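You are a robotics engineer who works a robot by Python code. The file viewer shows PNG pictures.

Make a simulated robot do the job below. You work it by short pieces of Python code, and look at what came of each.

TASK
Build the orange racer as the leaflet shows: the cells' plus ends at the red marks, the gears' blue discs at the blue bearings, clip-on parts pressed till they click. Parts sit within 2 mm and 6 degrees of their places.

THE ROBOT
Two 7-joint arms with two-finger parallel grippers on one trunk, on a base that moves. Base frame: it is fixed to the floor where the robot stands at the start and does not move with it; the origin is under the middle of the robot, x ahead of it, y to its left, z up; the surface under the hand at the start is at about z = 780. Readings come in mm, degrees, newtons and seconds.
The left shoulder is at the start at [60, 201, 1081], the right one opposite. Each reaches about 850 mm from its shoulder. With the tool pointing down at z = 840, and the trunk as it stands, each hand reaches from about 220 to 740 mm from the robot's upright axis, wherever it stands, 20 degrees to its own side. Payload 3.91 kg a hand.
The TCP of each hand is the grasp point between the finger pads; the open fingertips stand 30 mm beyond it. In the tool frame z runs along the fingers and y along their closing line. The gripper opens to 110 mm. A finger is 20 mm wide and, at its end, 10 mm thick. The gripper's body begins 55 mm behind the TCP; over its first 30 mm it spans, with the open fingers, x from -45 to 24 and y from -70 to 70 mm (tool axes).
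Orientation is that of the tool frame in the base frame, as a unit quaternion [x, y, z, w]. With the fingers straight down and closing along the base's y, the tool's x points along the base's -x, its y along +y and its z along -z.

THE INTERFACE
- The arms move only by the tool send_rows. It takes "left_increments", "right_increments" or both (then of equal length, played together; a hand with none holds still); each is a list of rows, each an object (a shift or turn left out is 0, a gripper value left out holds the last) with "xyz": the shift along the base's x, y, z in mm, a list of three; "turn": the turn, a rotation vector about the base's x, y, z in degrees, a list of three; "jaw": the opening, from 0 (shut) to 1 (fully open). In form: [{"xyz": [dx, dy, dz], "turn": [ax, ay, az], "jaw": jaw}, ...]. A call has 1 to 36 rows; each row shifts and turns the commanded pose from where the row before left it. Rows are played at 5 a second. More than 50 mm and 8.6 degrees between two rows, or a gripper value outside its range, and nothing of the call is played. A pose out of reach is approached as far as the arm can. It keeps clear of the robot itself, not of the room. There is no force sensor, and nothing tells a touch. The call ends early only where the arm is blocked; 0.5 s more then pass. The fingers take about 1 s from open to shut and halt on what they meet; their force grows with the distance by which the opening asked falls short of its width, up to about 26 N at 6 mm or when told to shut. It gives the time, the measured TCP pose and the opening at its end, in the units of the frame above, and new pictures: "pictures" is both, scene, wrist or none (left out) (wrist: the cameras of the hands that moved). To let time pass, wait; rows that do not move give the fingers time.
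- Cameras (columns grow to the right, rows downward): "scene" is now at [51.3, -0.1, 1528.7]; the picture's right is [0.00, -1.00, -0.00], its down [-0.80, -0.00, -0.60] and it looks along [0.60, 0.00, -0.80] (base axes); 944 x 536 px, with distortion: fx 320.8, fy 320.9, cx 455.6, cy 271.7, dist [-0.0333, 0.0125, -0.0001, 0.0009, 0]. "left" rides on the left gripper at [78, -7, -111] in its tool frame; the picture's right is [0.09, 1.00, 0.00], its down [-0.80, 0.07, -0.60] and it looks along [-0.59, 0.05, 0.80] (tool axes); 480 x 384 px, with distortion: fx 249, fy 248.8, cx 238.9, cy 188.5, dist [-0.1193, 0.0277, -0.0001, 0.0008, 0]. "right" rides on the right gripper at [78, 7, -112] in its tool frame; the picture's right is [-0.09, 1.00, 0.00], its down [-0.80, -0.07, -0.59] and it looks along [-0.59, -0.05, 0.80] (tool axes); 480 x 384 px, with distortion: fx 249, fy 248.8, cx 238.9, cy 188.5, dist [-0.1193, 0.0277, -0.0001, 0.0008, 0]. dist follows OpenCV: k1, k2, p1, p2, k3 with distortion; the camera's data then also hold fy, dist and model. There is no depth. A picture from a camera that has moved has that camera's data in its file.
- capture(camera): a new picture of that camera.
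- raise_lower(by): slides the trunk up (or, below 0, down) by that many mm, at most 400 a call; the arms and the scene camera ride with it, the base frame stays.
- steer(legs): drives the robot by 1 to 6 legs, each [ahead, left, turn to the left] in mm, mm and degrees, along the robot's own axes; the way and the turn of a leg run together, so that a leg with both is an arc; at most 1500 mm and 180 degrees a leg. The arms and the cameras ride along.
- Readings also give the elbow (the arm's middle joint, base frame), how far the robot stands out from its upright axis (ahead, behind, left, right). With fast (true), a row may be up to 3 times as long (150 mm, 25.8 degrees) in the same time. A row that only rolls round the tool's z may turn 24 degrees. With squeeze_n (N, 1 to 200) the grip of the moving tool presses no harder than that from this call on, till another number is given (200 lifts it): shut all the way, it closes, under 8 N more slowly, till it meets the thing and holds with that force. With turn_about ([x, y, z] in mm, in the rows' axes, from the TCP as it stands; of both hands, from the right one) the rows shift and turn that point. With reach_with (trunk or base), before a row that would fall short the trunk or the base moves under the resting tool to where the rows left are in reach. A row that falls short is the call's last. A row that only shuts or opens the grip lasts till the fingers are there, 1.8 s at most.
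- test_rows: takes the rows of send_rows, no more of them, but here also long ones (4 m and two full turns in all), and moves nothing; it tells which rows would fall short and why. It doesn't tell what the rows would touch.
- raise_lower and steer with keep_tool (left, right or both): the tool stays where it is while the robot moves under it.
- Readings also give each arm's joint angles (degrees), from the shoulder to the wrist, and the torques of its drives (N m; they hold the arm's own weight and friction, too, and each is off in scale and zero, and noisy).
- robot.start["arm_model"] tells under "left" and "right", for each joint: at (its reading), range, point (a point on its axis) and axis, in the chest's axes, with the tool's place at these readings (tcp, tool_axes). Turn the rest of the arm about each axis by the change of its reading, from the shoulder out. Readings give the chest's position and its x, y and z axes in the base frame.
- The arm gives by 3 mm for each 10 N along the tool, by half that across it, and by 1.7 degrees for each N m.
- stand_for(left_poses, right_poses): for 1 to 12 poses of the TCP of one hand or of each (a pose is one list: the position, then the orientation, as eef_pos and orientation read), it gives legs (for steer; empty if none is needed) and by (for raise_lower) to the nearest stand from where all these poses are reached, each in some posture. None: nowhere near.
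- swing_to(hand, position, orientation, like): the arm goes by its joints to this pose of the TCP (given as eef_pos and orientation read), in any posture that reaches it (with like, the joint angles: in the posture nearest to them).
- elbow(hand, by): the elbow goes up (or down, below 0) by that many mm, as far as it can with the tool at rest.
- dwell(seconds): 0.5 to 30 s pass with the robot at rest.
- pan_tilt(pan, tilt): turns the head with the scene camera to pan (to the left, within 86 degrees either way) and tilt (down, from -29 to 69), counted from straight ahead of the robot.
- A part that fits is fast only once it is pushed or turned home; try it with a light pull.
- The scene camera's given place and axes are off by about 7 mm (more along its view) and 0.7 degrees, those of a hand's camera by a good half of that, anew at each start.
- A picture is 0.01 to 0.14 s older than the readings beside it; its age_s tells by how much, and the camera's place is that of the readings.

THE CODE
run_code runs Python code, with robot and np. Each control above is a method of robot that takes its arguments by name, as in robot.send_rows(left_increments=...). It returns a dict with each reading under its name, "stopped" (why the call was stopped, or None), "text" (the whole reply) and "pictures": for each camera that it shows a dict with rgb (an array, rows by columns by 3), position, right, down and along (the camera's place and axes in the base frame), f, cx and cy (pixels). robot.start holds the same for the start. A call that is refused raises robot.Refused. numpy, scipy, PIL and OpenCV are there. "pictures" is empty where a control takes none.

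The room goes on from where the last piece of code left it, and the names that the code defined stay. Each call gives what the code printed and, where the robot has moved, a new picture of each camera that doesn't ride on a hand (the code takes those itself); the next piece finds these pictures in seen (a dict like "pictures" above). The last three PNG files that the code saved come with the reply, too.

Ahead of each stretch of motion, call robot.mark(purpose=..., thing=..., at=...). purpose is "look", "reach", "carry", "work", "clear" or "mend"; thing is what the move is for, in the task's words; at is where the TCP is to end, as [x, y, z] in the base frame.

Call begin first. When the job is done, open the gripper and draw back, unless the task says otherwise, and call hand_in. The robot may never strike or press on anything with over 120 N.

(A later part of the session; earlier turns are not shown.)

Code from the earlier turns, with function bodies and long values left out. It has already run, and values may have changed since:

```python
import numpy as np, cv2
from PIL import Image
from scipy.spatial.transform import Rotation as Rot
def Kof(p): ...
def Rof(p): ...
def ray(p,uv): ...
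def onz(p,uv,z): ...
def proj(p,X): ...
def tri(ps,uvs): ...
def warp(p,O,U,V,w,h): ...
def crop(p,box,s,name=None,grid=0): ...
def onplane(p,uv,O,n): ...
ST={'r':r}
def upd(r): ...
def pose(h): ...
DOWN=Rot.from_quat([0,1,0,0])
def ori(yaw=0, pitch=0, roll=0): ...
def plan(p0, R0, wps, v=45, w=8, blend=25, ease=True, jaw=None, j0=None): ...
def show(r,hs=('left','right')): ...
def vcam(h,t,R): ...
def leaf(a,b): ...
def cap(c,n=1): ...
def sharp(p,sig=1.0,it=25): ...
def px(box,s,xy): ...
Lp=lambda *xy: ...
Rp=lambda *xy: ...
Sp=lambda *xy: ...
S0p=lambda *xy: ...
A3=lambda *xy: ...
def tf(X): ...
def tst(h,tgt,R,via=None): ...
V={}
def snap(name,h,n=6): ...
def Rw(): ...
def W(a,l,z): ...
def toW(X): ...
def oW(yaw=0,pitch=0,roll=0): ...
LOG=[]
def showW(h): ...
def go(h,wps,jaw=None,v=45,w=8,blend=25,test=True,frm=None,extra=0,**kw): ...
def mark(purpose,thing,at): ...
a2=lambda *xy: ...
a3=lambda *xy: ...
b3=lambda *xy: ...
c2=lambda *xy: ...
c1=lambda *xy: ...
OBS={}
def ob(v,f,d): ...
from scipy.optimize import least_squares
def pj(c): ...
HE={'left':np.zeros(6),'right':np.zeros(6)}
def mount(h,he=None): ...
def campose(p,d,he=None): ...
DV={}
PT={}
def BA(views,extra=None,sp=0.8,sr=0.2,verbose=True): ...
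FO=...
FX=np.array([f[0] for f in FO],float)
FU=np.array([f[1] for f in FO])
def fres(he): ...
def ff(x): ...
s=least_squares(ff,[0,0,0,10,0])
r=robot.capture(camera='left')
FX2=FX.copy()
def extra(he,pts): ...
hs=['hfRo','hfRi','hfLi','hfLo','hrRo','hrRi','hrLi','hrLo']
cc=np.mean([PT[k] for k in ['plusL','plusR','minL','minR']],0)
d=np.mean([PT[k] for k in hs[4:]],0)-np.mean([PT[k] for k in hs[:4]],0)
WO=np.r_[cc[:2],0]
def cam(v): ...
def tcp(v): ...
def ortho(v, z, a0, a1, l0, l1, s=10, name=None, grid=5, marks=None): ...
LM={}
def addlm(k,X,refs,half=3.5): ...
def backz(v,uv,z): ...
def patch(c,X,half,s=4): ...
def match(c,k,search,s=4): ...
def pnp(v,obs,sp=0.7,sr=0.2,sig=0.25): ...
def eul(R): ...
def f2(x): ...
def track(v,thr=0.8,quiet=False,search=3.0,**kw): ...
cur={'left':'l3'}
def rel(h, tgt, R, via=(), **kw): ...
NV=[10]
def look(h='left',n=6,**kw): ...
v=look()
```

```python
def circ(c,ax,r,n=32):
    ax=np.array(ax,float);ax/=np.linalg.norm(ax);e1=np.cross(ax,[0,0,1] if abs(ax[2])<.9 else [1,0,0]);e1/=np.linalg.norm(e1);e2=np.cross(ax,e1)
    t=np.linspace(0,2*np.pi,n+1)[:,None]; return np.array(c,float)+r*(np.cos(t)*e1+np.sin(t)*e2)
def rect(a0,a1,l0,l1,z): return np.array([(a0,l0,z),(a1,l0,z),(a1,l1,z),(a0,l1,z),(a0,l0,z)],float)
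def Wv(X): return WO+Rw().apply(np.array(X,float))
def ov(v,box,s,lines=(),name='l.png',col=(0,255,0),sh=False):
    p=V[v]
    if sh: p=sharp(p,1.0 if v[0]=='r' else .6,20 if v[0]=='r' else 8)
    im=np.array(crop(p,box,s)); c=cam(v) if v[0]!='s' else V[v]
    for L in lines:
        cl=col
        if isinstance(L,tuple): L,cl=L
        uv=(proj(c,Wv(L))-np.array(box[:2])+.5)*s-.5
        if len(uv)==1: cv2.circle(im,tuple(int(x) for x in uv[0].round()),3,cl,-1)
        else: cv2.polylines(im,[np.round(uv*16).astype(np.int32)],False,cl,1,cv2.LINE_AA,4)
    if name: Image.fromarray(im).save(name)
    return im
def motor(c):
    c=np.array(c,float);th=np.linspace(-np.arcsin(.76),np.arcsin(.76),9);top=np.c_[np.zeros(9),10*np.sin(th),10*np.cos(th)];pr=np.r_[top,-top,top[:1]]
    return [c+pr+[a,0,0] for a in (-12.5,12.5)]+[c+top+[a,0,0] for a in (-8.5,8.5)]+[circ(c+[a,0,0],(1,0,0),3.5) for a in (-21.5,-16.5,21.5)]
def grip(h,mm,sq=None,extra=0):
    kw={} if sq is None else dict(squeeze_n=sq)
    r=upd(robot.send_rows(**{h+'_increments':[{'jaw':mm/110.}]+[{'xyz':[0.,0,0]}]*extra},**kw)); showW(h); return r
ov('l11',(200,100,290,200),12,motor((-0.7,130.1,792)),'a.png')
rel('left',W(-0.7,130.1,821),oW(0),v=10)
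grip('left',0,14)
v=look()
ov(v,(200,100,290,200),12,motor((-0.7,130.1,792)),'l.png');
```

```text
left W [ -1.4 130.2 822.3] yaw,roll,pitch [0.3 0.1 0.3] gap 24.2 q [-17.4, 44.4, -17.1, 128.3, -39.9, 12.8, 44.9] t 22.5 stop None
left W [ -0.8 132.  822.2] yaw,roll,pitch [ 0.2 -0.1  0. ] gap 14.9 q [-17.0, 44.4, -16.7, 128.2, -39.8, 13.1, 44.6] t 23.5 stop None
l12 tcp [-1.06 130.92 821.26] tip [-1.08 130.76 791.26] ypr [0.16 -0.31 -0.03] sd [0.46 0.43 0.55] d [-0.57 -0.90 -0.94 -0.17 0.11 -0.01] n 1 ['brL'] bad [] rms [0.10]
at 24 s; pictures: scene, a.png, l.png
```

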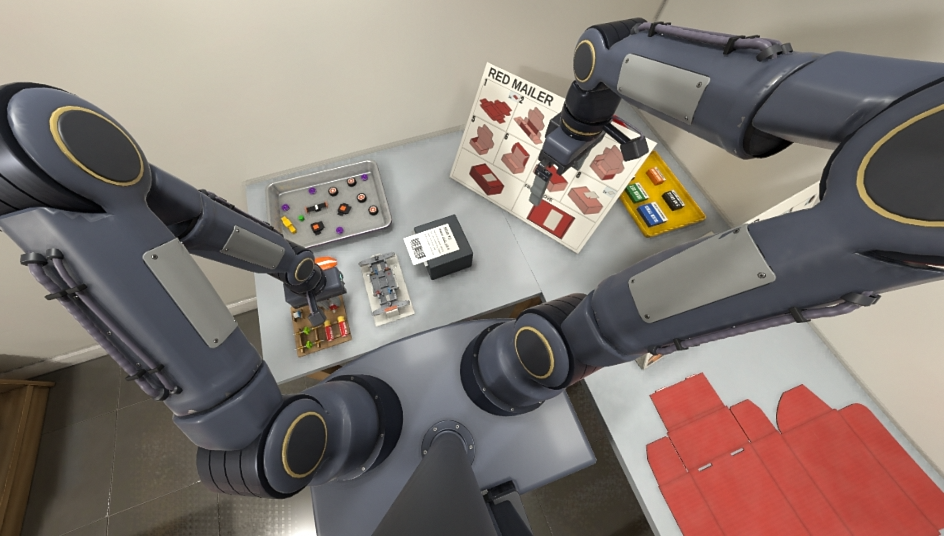

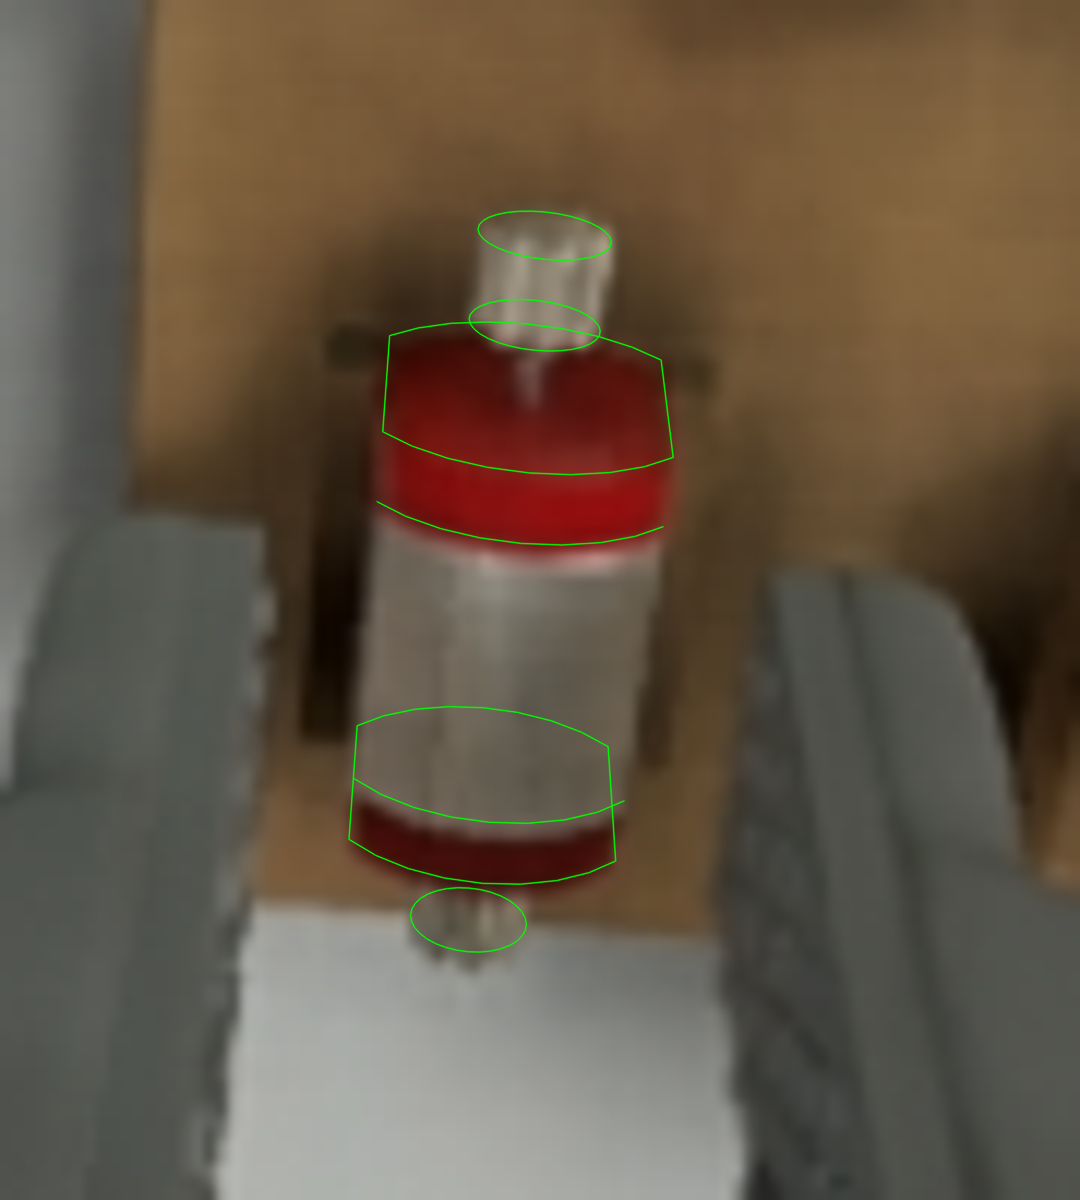

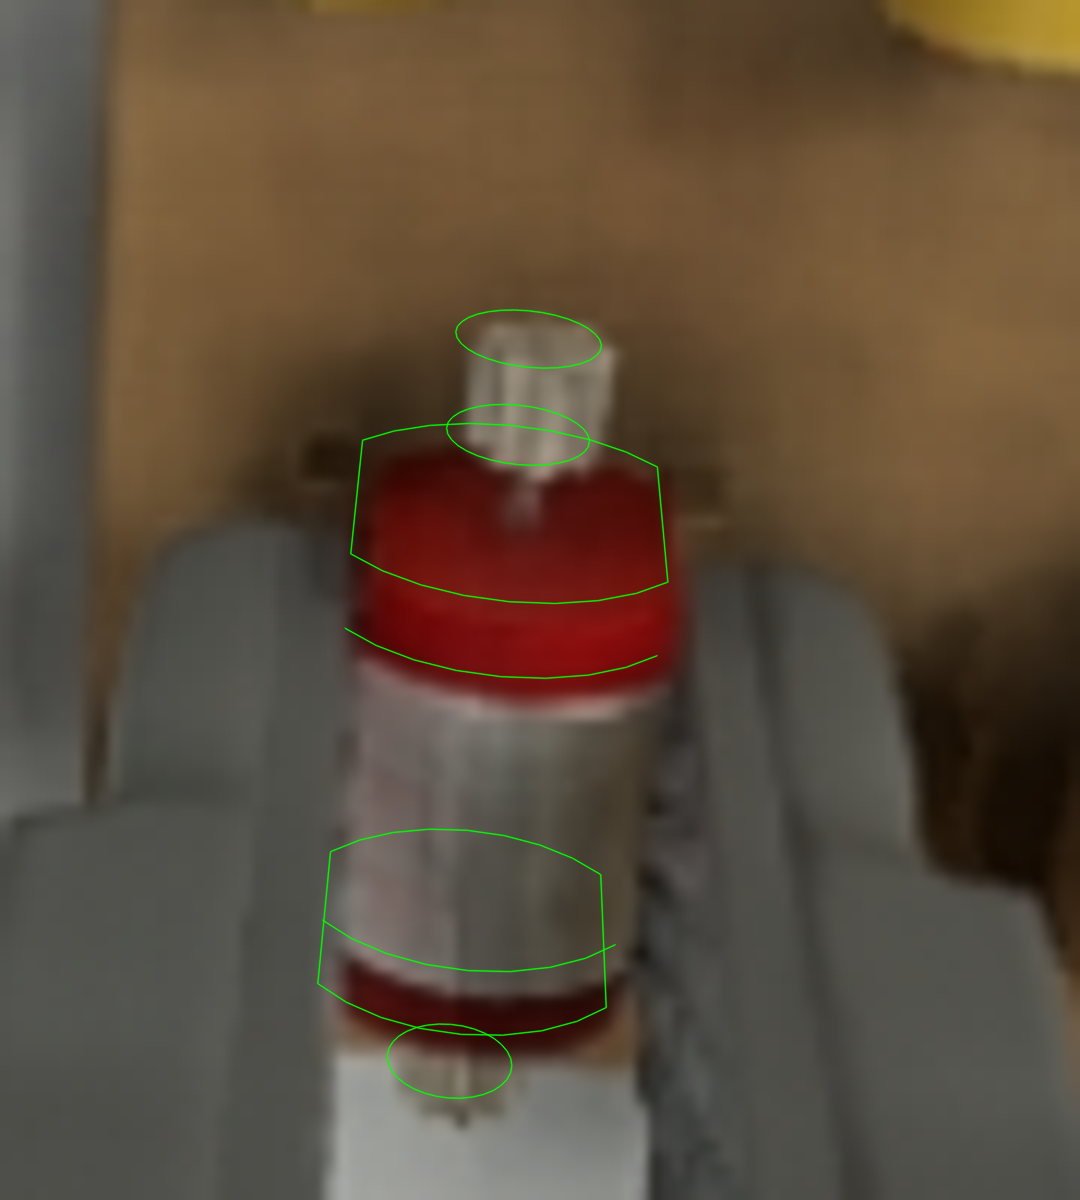

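```python
def gear(c,s):
    c=np.array(c,float);L=np.array([0,s,0.])
    return [circ(c+L*7,L,9),circ(c+L*4,L,9),circ(c+L*4,L,6.3),circ(c-L*7,L,6.3),np.array([c-L*10,c+L*10])]
ms=motor((-0.7,130.1,793.3))+gear((-0.3,174,794),1)+gear((-0.5,214,794),-1)
A=ov('l2',(355,95,480,165),13,ms,'a.png')
ov('l3',(215,85,380,165),10,ms,'b.png');
ov('l11',(215,105,390,200),10,ms,'l.png');
```

```text
at 24 s; pictures: a.png, b.png, l.png
```

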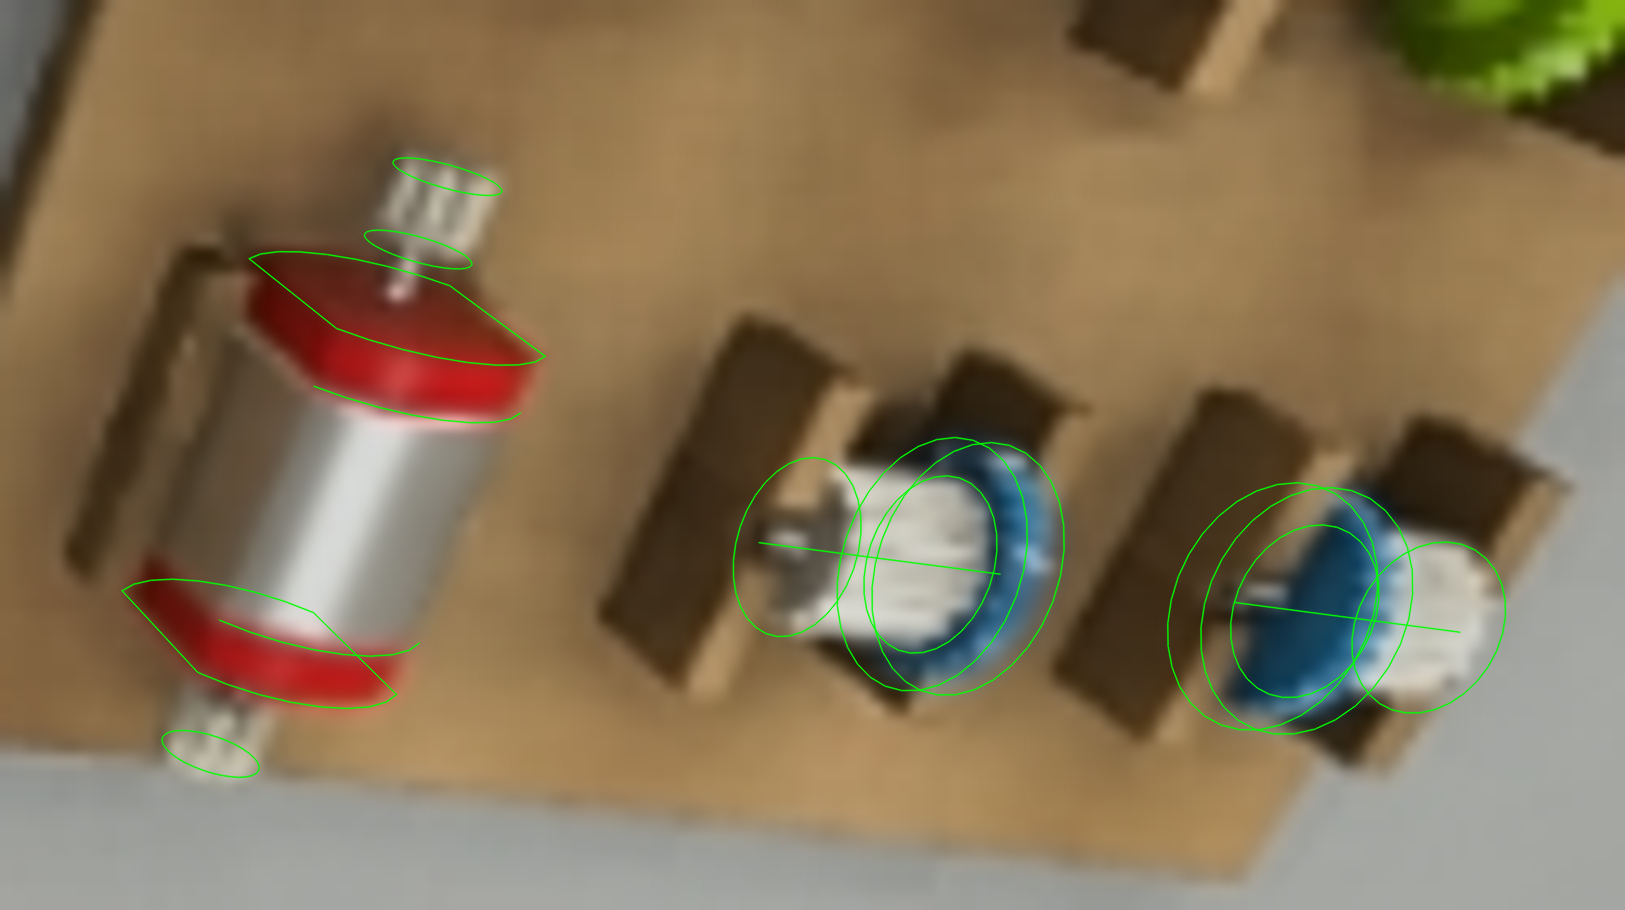

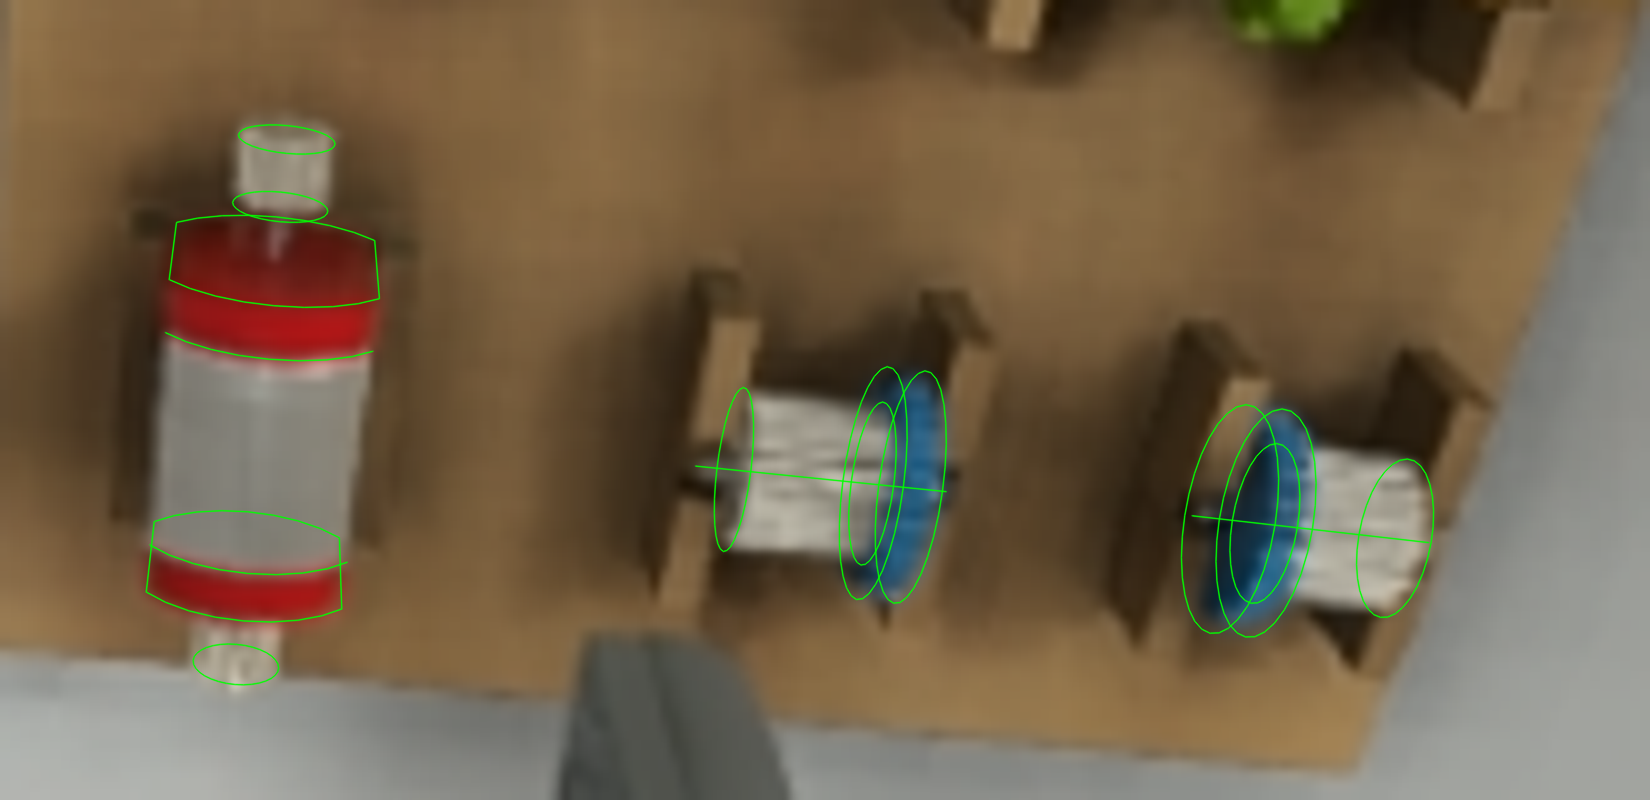

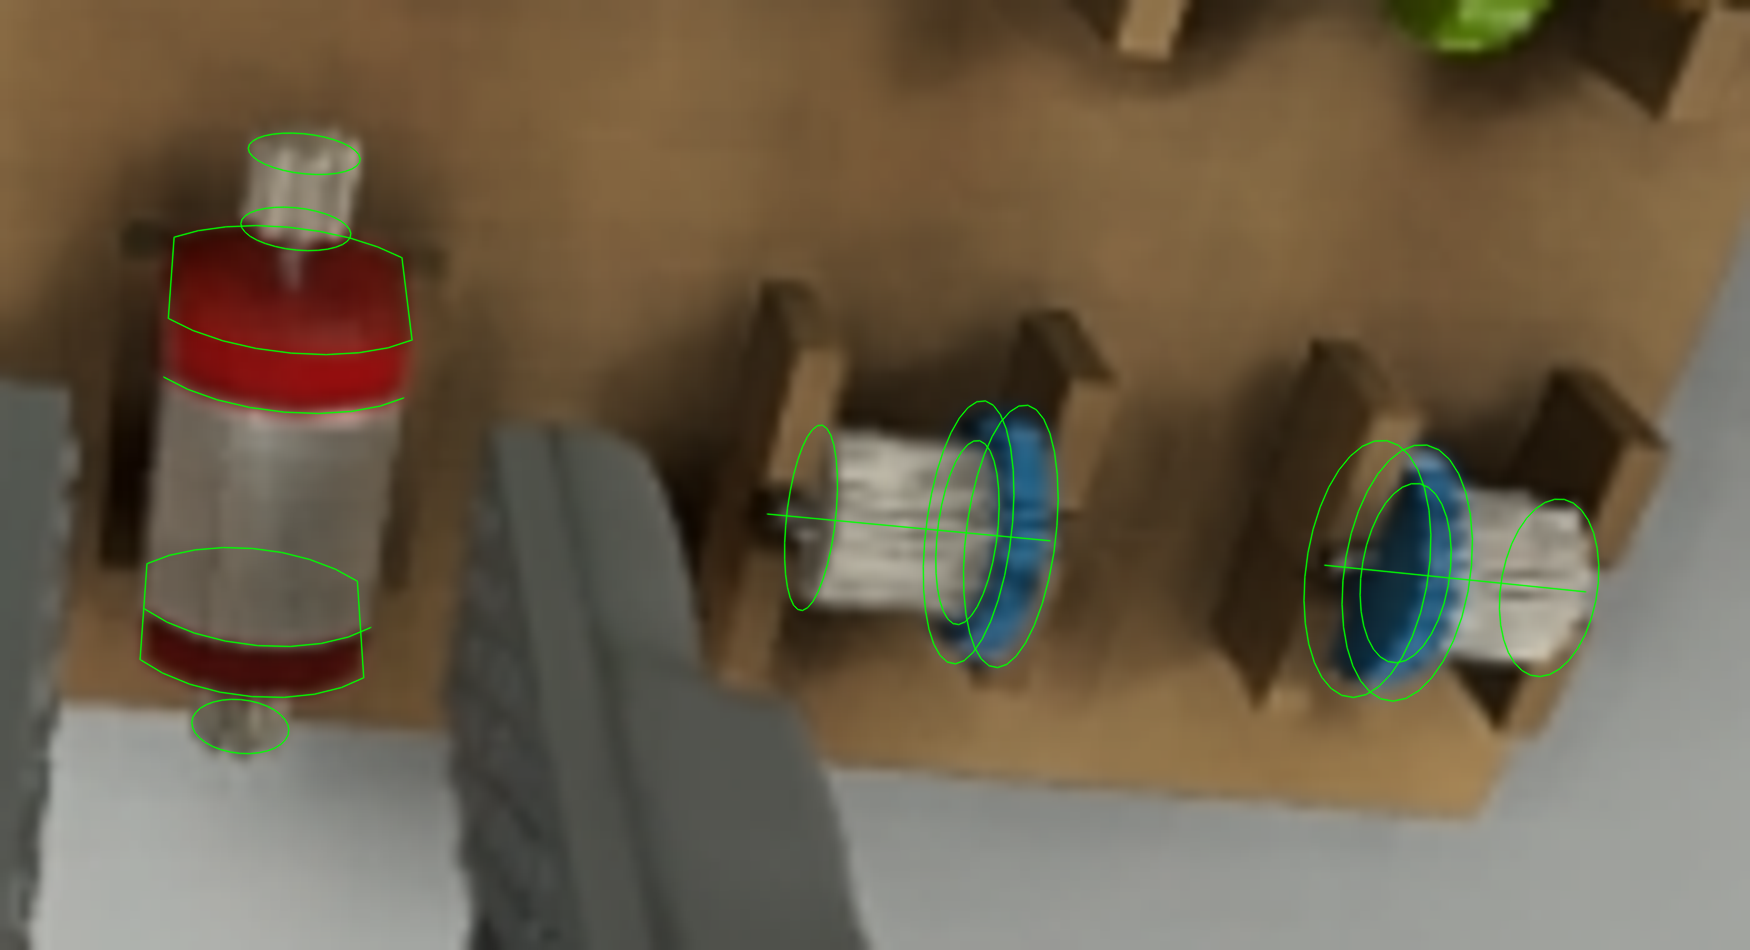

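```python
fa=lambda *xy: px((355,95),13,xy); fb=lambda *xy: px((215,85),10,xy); fl=lambda *xy: px((215,105),10,xy)
ob('l2',fa,dict(h1Rn=(850,383),h1Rf=(705,692),h1Ln=(1078,408),h2Rn=(1335,455),h2Ln=(1560,487),h2Lf=(1378,768),ahRf=(1207,90)))
ob('l3',fb,dict(h1Rn=(736,320),h1Rf=(678,606),h1Ln=(975,343),h2Rn=(1250,380),h2Ln=(1472,405),ahRf=(1012,48),ahLf=(1490,108)))
ob('l11',fl,dict(h1Rn=(822,350),h1Rf=(745,686),h1Ln=(1095,378),h2Rn=(1402,413),h2Ln=(1648,445),h2Lf=(1520,735),ahRf=(1143,57),ahLf=(1690,117)))
for k in ['h1Rn','h1Rf','h1Ln','h2Rn','h2Ln','h2Lf','ahRf','ahLf']:
    o=OBS[k];X,e=tri([cam(v) for v in o],list(o.values())); PT[k]=X; print(k,toW(X),np.array(e).ravel())
```

```text
h1Rn [-12.4 165.  794.1] [-0.   0.   0.2 -0.2 -0.2  0.2]
h1Rf [ 11.2 164.5 796.1] [ 0.2  0.6 -0.1  0.4 -0.2 -1.4]
h1Ln [-12.7 183.4 794. ] [ 0.   0.3  0.2 -0.3 -0.3 -0.1]
h2Rn [-12.2 205.4 793.8] [-0.   0.   0.2 -0.3 -0.3  0.3]
h2Ln [-12.9 222.4 796. ] [ 0.  -0.1  0.1 -0.1 -0.1  0.2]
h2Lf [ 10.4 222.4 796. ] [ 0.1  0.2 -0.1 -0.3]
ahRf [-34.6 180.4 794.4] [-0.1  0.8 -0.1 -0.4  0.1 -0.6]
ahLf [-35.1 216.1 795.5] [ 0.2 -0.3 -0.3  0.3]
at 24 s; pictures: none, as the robot has not moved
```

```python
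for k in ['h1Rn','h1Rf','h1Ln','h2Rn','h2Ln','h2Lf','ahRf','ahLf']:
    addlm(k,backz('l11',OBS[k]['l11'],795.3),['l11'],3)
track('l12')
t,R=tcp('l12'); print('motor in tool',f2(R.inv().apply(W(-0.65,130.05,793.2)-t)))
mark('carry','motor',W(0,0,858))
rel('left',W(0.3,0,871),oW(0),via=[(W(-0.7,130,880),oW(0)),(W(0,0,885),oW(0))],v=30,blend=25)
v=look()
def inhand(v,xyz):
    t,R=tcp(v); return toW(t+R.apply(xyz))
c=inhand(v,(-0.5,0,28.1)); print(c)
ov(v,(195,95,295,200),12,motor(c)+[(rect(-12.8,12.8,-7.9,7.9,826.7),(255,255,0))],'l.png');
```

```text
l12 tcp [-1.49 130.40 821.41] tip [-1.48 130.31 791.41] ypr [0.08 -0.17 0.02] sd [0.07 0.09 0.12] d [-1.14 -1.24 -0.79 -0.06 0.02 -0.09] n 9 ['hfLo', 'brL', 'h1Rn', 'h1Ln', 'h2Rn', 'h2Ln', 'h2Lf', 'ahRf', 'ahLf'] bad [] rms [0.13]
motor in tool [-0.83 -0.27 28.21]
left W [  0.4   0.3 872.7] yaw,roll,pitch [ 0.3  0.  -0. ] gap 14.9 q [-32.4, 44.3, -4.8, 120.1, -30.6, 28.9, 58.1] t 25.6 stop None
l13 tcp [0.59 -0.34 872.71] tip [0.66 -0.26 842.71] ypr [0.32 0.16 0.15] sd [0.07 0.07 0.26] d [-0.07 -0.70 0.01 0.10 -0.19 0.02] n 17 ['hfRo', 'hfRi', 'hfLi', 'hfLo', 'plusL', 'minR', 'oR0', 'oR1', 'oL0', 'oL1', 'brR', 'brL', 'bfR', 'plfL', 'h1Rn', 'h2Rn', 'h2Lf'] bad ['h1Ln'] rms [0.22]
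[  1.2  -0.3 844.6]
at 26 s; pictures: scene, l.png
```

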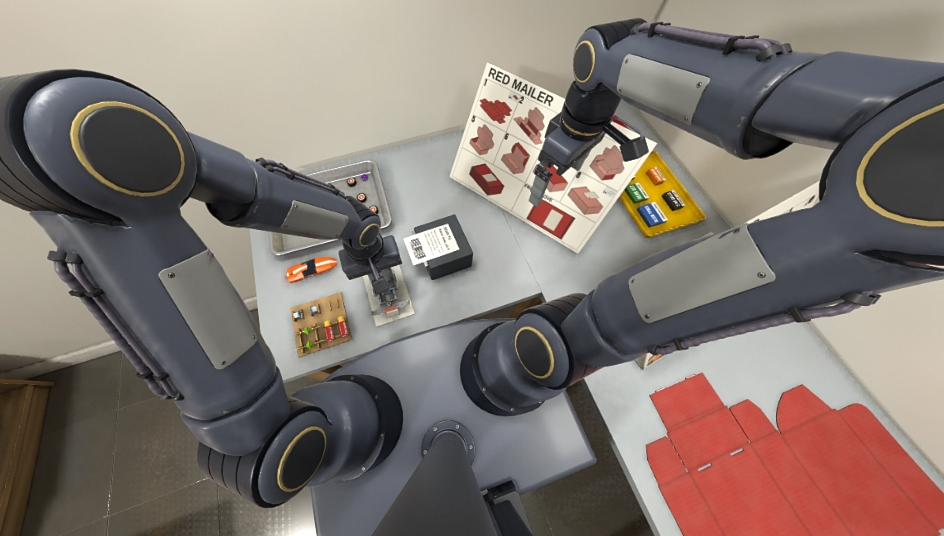

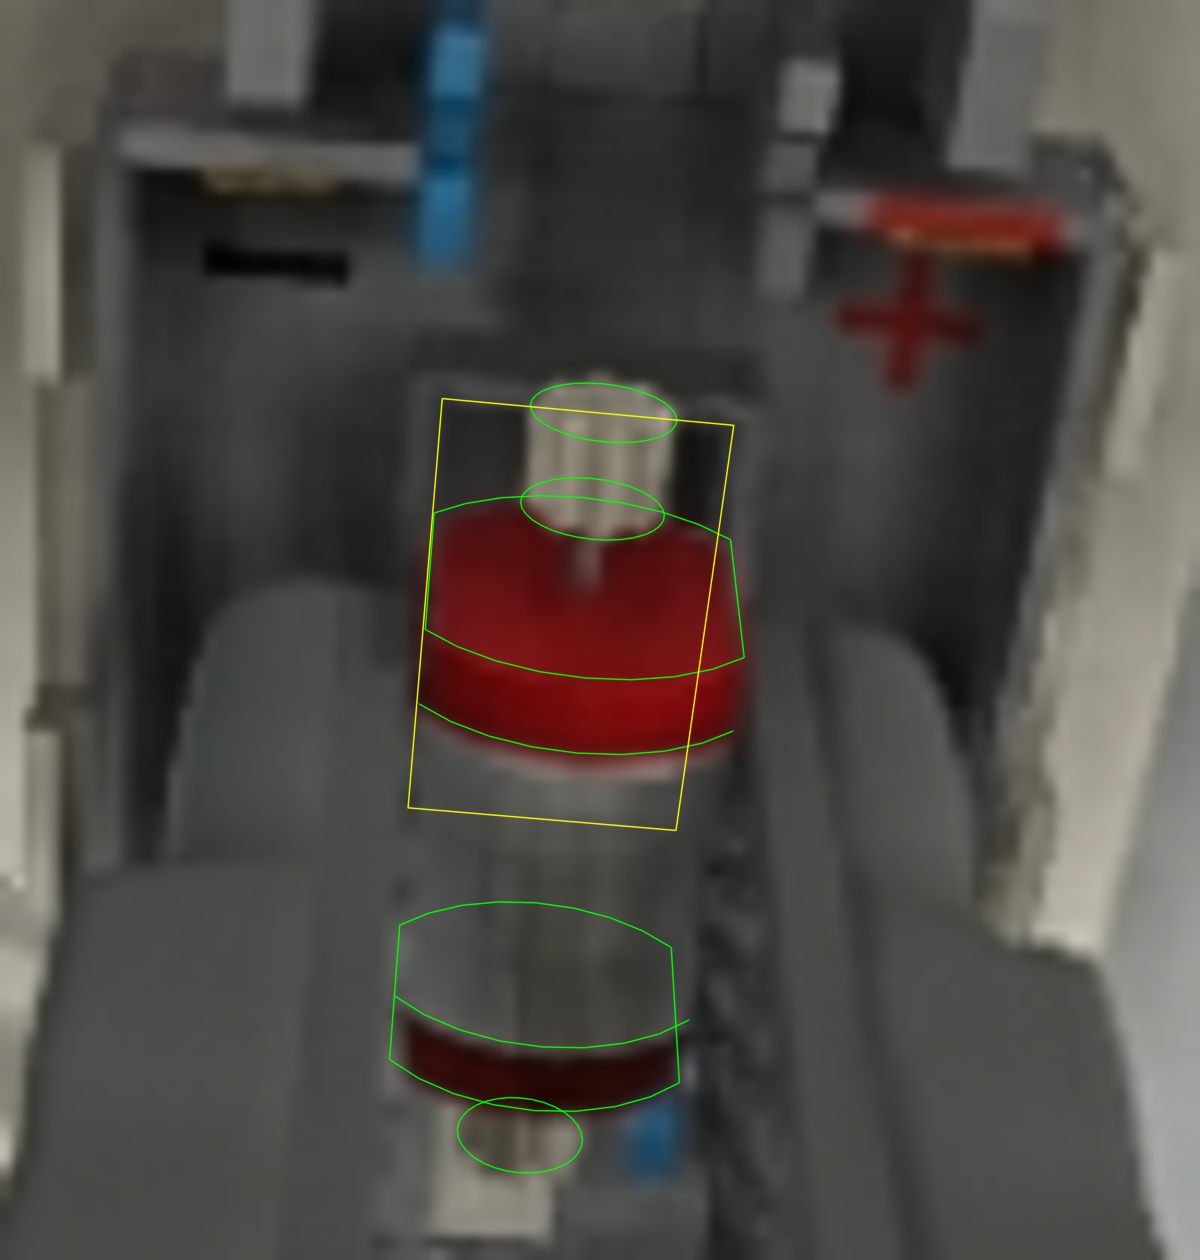

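```python
def track(v,thr=0.8,quiet=False,search=3.0,near=95,**kw):
    DV[v]=np.zeros(6)
    for sr_ in (search,1.0):
        c=cam(v);obs={}
        for k in LM:
            m=match(c,k,sr_)
            if m is not None and m[1]>thr: obs[k]=m[0]
        tip=V[v]['tcp']+V[v]['R'].apply([0,0,30])
        nr={k:o for k,o in obs.items() if np.linalg.norm((LM[k]['X']-tip)[:2])<near}
        if len(nr)>=6: obs=nr
        e,sd=pnp(v,obs,**kw)
    good=[k for k in e if np.linalg.norm(e[k])<0.8]
    V[v]['obs']={k:obs[k] for k in good}
    t,R=tcp(v)
    if not quiet: print(v,'tip',f2(toW(t+R.apply([0,0,30]))),'ypr',f2(eul(R)),'sd',f2(sd),'d',f2(DV[v]),'n',len(good),'bad',[k for k in e if k not in good],'rms',f2([np.sqrt(np.mean([e[k]**2 for k in good]))] if good else []))
    return t,R
def put(h,off,tgtW,R,**kw):
    # bring the point 'off' (tool frame) to tgtW
    return rel(h,W(*tgtW)-R.apply(off),R,**kw)
track('l13'); OFF=np.array((-0.65,0,28.2)); print(inhand('l13',OFF))
put('left',OFF,(0,0,838),oW(0),v=5)
v=look(); print(f2(inhand(v,OFF)))
```

```text
l13 tip [0.72 -0.20 842.59] ypr [0.29 -0.06 -0.01] sd [0.08 0.12 0.29] d [0.12 -0.58 -0.11 -0.05 0.03 -0.01] n 10 bad [] rms [0.16]
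[  1.4  -0.2 844.4]
left W [  0.3   1.  866.1] yaw,roll,pitch [-0.4  0.6  0.2] gap 14.9 q [-32.9, 45.5, -5.6, 120.2, -31.4, 27.9, 58.4] t 26.4 stop None
l14 tip [-0.47 0.82 836.25] ypr [-0.32 0.57 0.07] sd [0.07 0.12 0.30] d [-0.92 -0.23 0.15 0.01 0.18 0.08] n 10 bad [] rms [0.20]
[0.18 0.79 838.06]
at 26 s; pictures: scene
```

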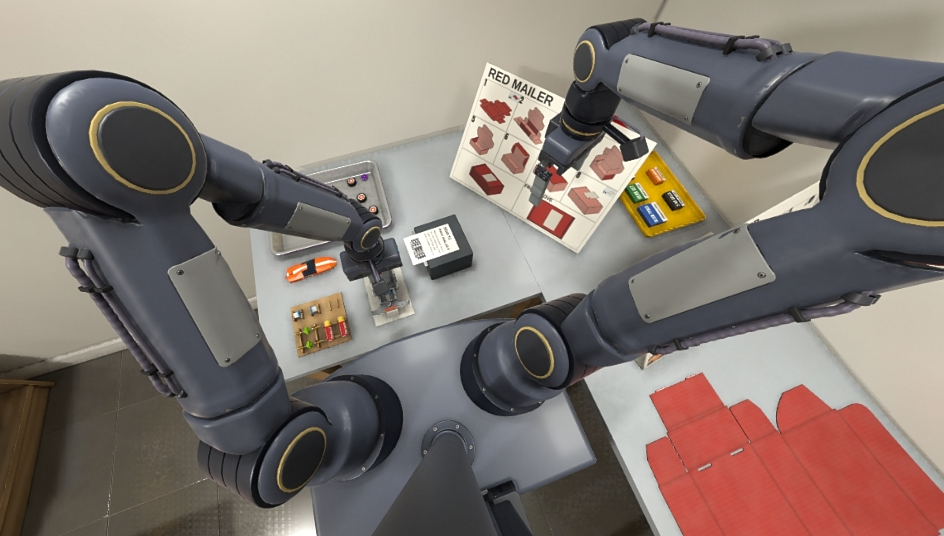

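```python
def nudge(h,dW,n=None,v=4,jaw=None,**kw):
    d=Rw().apply(np.array(dW,float)); n=n or max(1,int(np.ceil(np.linalg.norm(d)/v)))
    rows=[{'xyz':[float(x) for x in d/n]} for i in range(n)]
    if jaw is not None:
        for r_ in rows: r_['jaw']=jaw/110.
    r=upd(robot.send_rows(**{h+'_increments':rows},**kw)); showW(h); print('   tq',r[h+'_joint torques']); return r
nudge('left',(-0.2,-0.7,-4))
v=look(); print(f2(inhand(v,OFF)))
c=inhand(v,OFF)
ov(v,(195,95,295,200),8,motor(c)+[(rect(-12.8,12.8,-7.9,7.9,826.7),(255,255,0))],'l.png');
```

```text
left W [  1.1   1.  865.6] yaw,roll,pitch [-0.4  0.5  0.4] gap 14.9 q [-33.1, 46.0, -5.8, 120.0, -31.5, 27.5, 58.6] t 27.0 stop None
   tq [-3.94, -7.23, 0.8, -2.04, -0.01, -0.3, 0.06]
l15 tip [0.46 -0.07 834.48] ypr [-0.32 0.44 0.28] sd [0.06 0.12 0.31] d [-1.21 -0.97 -1.12 -0.05 0.12 0.07] n 10 bad [] rms [0.27]
[1.10 -0.08 836.29]
at 27 s; pictures: scene, l.png
```

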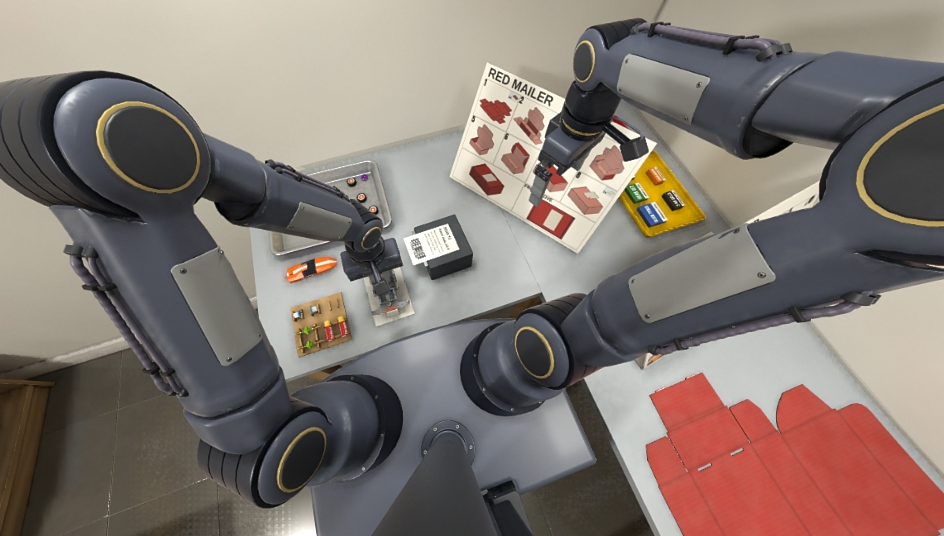

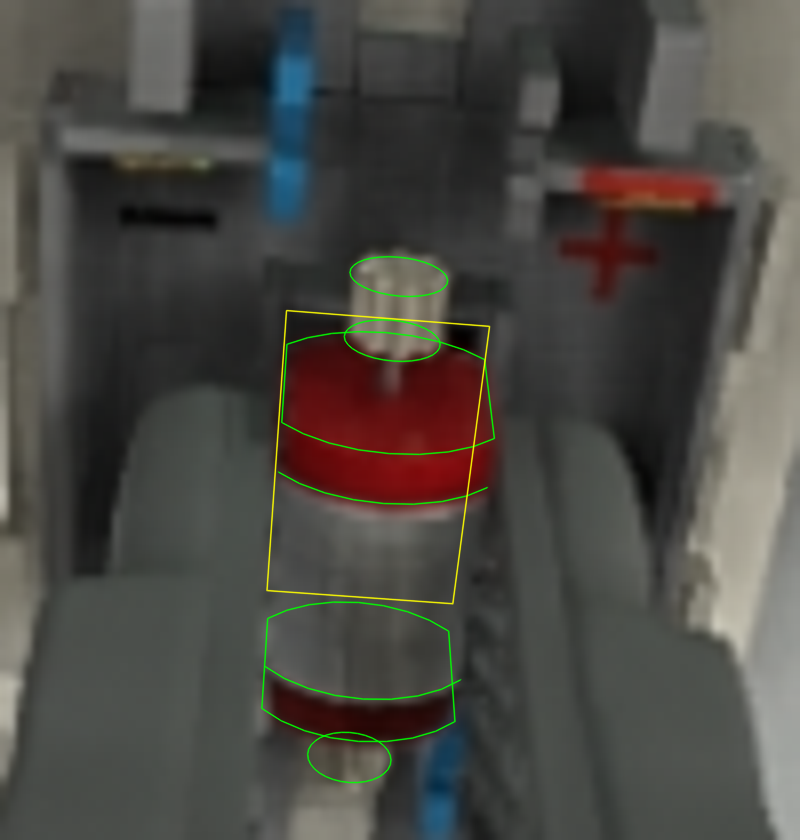

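```python
nudge('left',(-1.4,0,0.5))
v=look(); print(f2(inhand(v,OFF)))
```

```text
left W [ -1.    0.6 864.3] yaw,roll,pitch [-0.4  0.4  0.5] gap 14.9 q [-33.4, 45.9, -6.0, 120.3, -31.7, 27.1, 58.9] t 27.5 stop None
   tq [-3.61, -7.37, 0.59, -1.08, 0.08, 0.01, 0.04]
l16 tip [0.34 -0.18 834.19] ypr [-0.38 0.36 0.47] sd [0.06 0.12 0.30] d [0.75 -1.27 -0.11 -0.06 0.05 0.01] n 10 bad [] rms [0.25]
[0.97 -0.20 836.00]
at 28 s; pictures: scene
```

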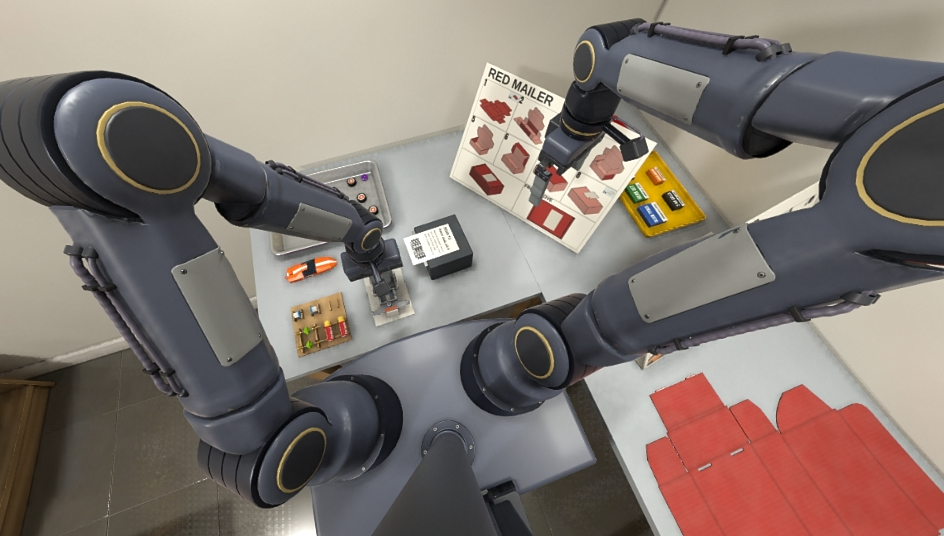

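```python
def offs(v,ks,search=3):
    c=cam(v);out=[]
    for k in ks:
        m=match(c,k,search)
        if m is not None and m[1]>.7: out.append('%s %s'%(k,f2(Rw().inv().apply(m[2])[:2])))
    print(v,'; '.join(out))
for v in ['l13','l14','l15','l16']: offs(v,['plfL','bfR','brR','brL','hfRo','hfLo','plusL','minR'])
A=np.hstack([np.array(crop(V[v],(190,0,310,200),6)) for v in ['l14','l16']]);Image.fromarray(A).save('l.png')
for l in LOG[-6:]: print(l[3])
```

```text
l13 plfL [-0.06 -0.01]; bfR [-0.18 -0.33]; brR [-0.41 -0.33]; brL [-1.01 -0.92]; hfRo [0.07 0.07]; hfLo [0.00 0.08]; plusL [0.11 -0.01]; minR [0.00 0.04]
l14 plfL [-0.10 0.12]; bfR [-0.19 -0.17]; brR [-0.22 -0.29]; brL [-0.15 -0.40]; hfRo [-0.04 0.07]; hfLo [0.02 -0.07]; plusL [0.42 0.04]; minR [0.16 0.30]
l15 plfL [-0.14 -0.05]; bfR [0.04 -0.26]; brR [-0.01 -0.34]; brL [-0.18 -0.75]; hfRo [0.01 0.06]; hfLo [-0.04 0.02]; plusL [0.45 -0.05]; minR [0.28 0.12]
l16 plfL [0.40 -0.13]; bfR [0.60 -0.27]; brR [0.41 -0.48]; brL [0.53 -0.85]; hfRo [-0.02 0.05]; hfLo [-0.04 -0.02]; plusL [0.49 -0.08]; minR [0.17 0.23]
[-3.22, -8.49, 0.99, -3.83, 0.03, 0.01, 0.02]
[-3.95, -7.35, 0.5, -2.2, -0.07, -0.09, 0.09]
[-3.71, -7.55, 0.28, -1.25, -0.06, -0.19, 0.04]
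[-3.54, -7.79, 0.06, -0.88, -0.07, -0.2, -0.01]
[-3.56, -8.83, 0.94, -2.68, -0.03, -0.2, 0.0]
[-3.79, -8.67, 0.72, -3.07, -0.08, -0.17, 0.06]
at 28 s; pictures: l.png
```

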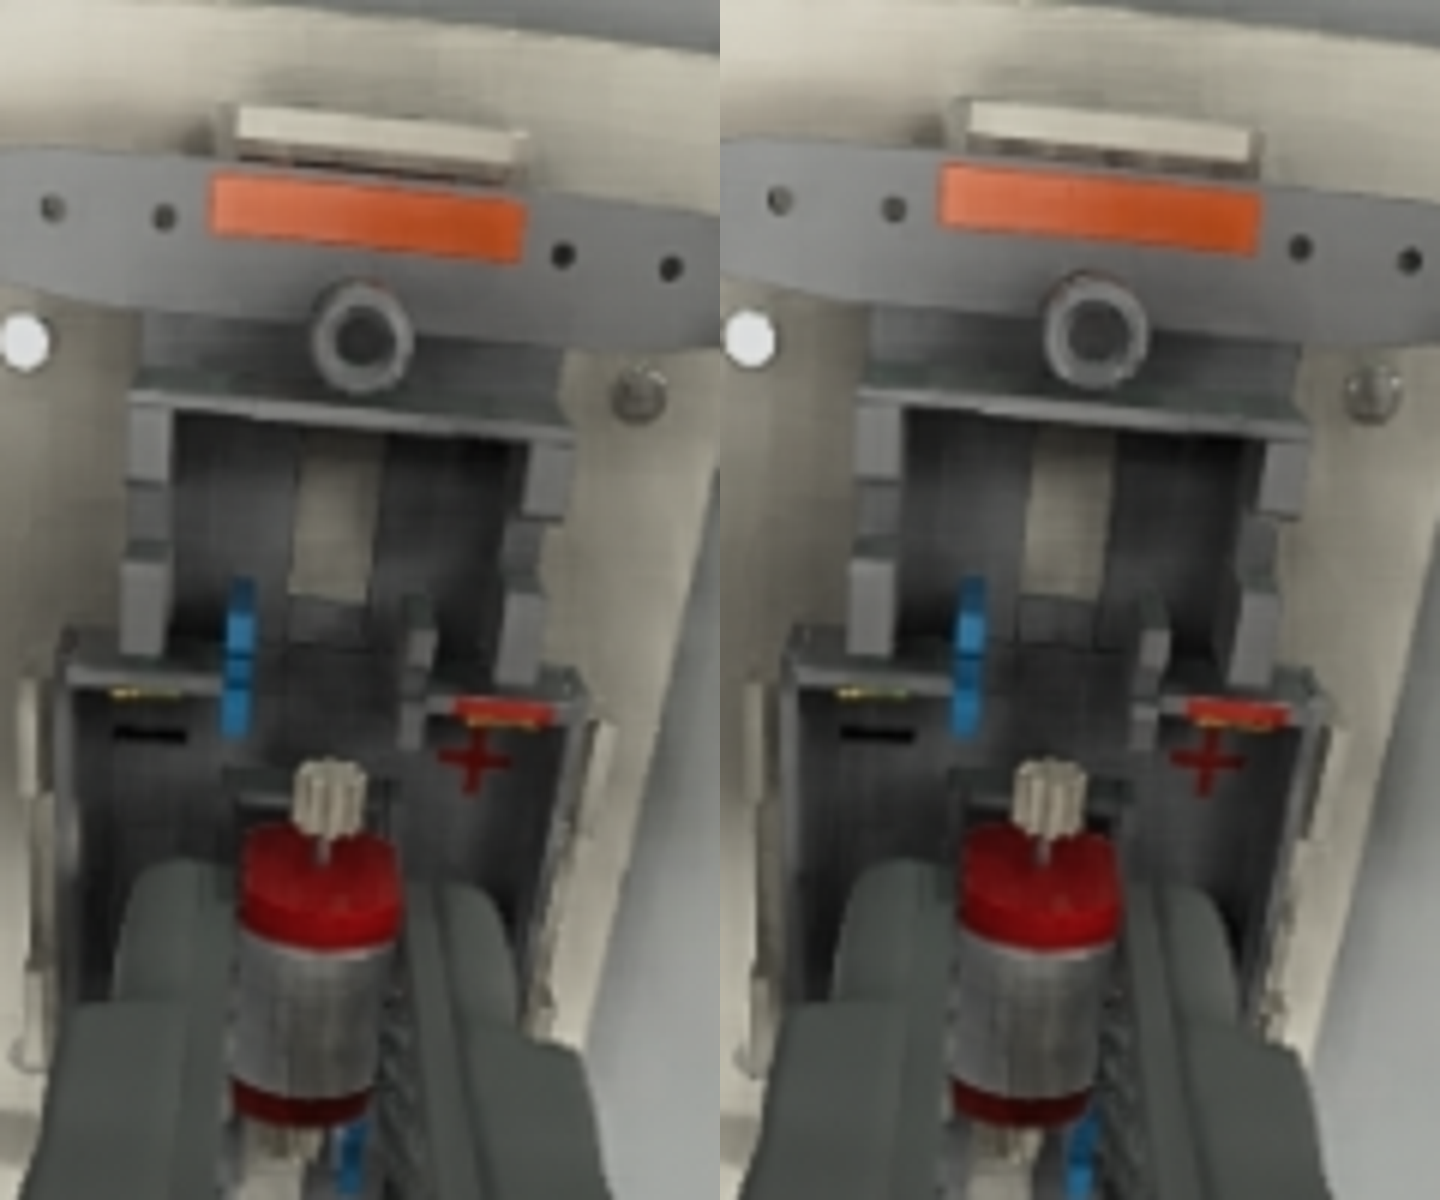

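```python
nudge('left',(-0.7,0,1.2))
v=look(); print(f2(inhand(v,OFF))); offs(v,['plfL','bfR'])
```

```text
left W [ -1.1   0.2 864. ] yaw,roll,pitch [-0.3  0.5  0.3] gap 14.9 q [-33.2, 46.0, -5.8, 120.3, -31.5, 27.3, 58.8] t 28.1 stop None
   tq [-3.44, -8.44, 1.03, -3.1, 0.04, -0.04, 0.03]
l17 tip [-0.76 -0.00 833.84] ypr [-0.27 0.45 0.20] sd [0.06 0.13 0.36] d [0.09 -0.53 -0.16 -0.04 0.08 0.02] n 8 bad ['oL0'] rms [0.20]
[-0.12 -0.02 835.64]
l17 plfL [0.30 -0.05]; bfR [0.29 -0.17]
at 28 s; pictures: scene
```

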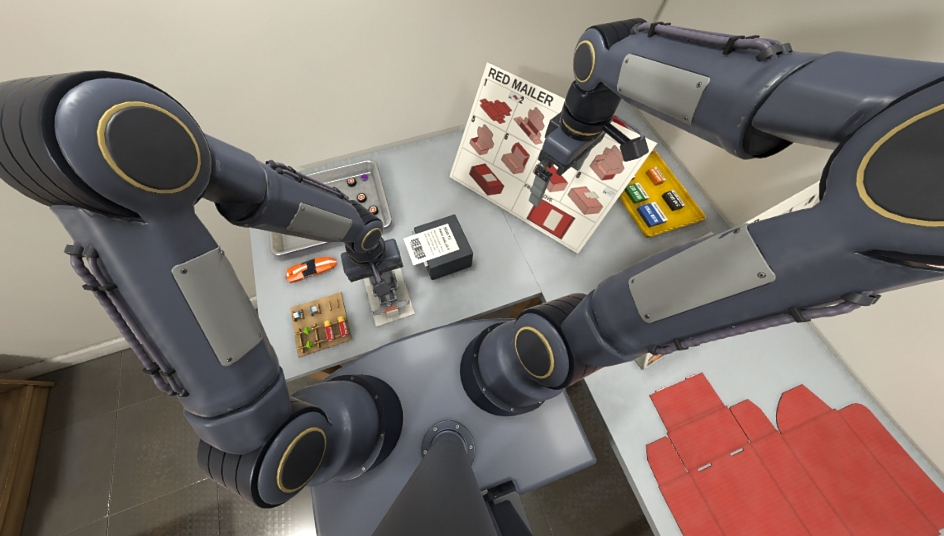

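```python
nudge('left',(0,0,-6.5),v=2.5)
v=look(); print(f2(inhand(v,OFF))); offs(v,['plfL','bfR'])
c=inhand(v,OFF)
ov(v,(195,95,295,200),8,motor(c)+[(rect(-12.8,12.8,-7.9,7.9,826.7),(255,255,0))],'l.png');
```

```text
left W [ -0.9   0.2 858.8] yaw,roll,pitch [-0.3  0.5  0.3] gap 14.9 q [-33.4, 46.9, -6.4, 120.4, -31.9, 26.1, 59.2] t 29.0 stop None
   tq [-3.73, -6.77, 0.69, -0.92, 0.09, 0.0, 0.06]
l18 tip [-0.89 0.03 828.79] ypr [-0.26 0.47 0.26] sd [0.05 0.13 0.36] d [-0.25 -0.35 -0.01 -0.04 0.02 0.02] n 8 bad [] rms [0.20]
[-0.25 0.01 830.59]
l18 plfL [0.37 0.14]; bfR [0.30 -0.04]
at 29 s; pictures: scene, l.png
```

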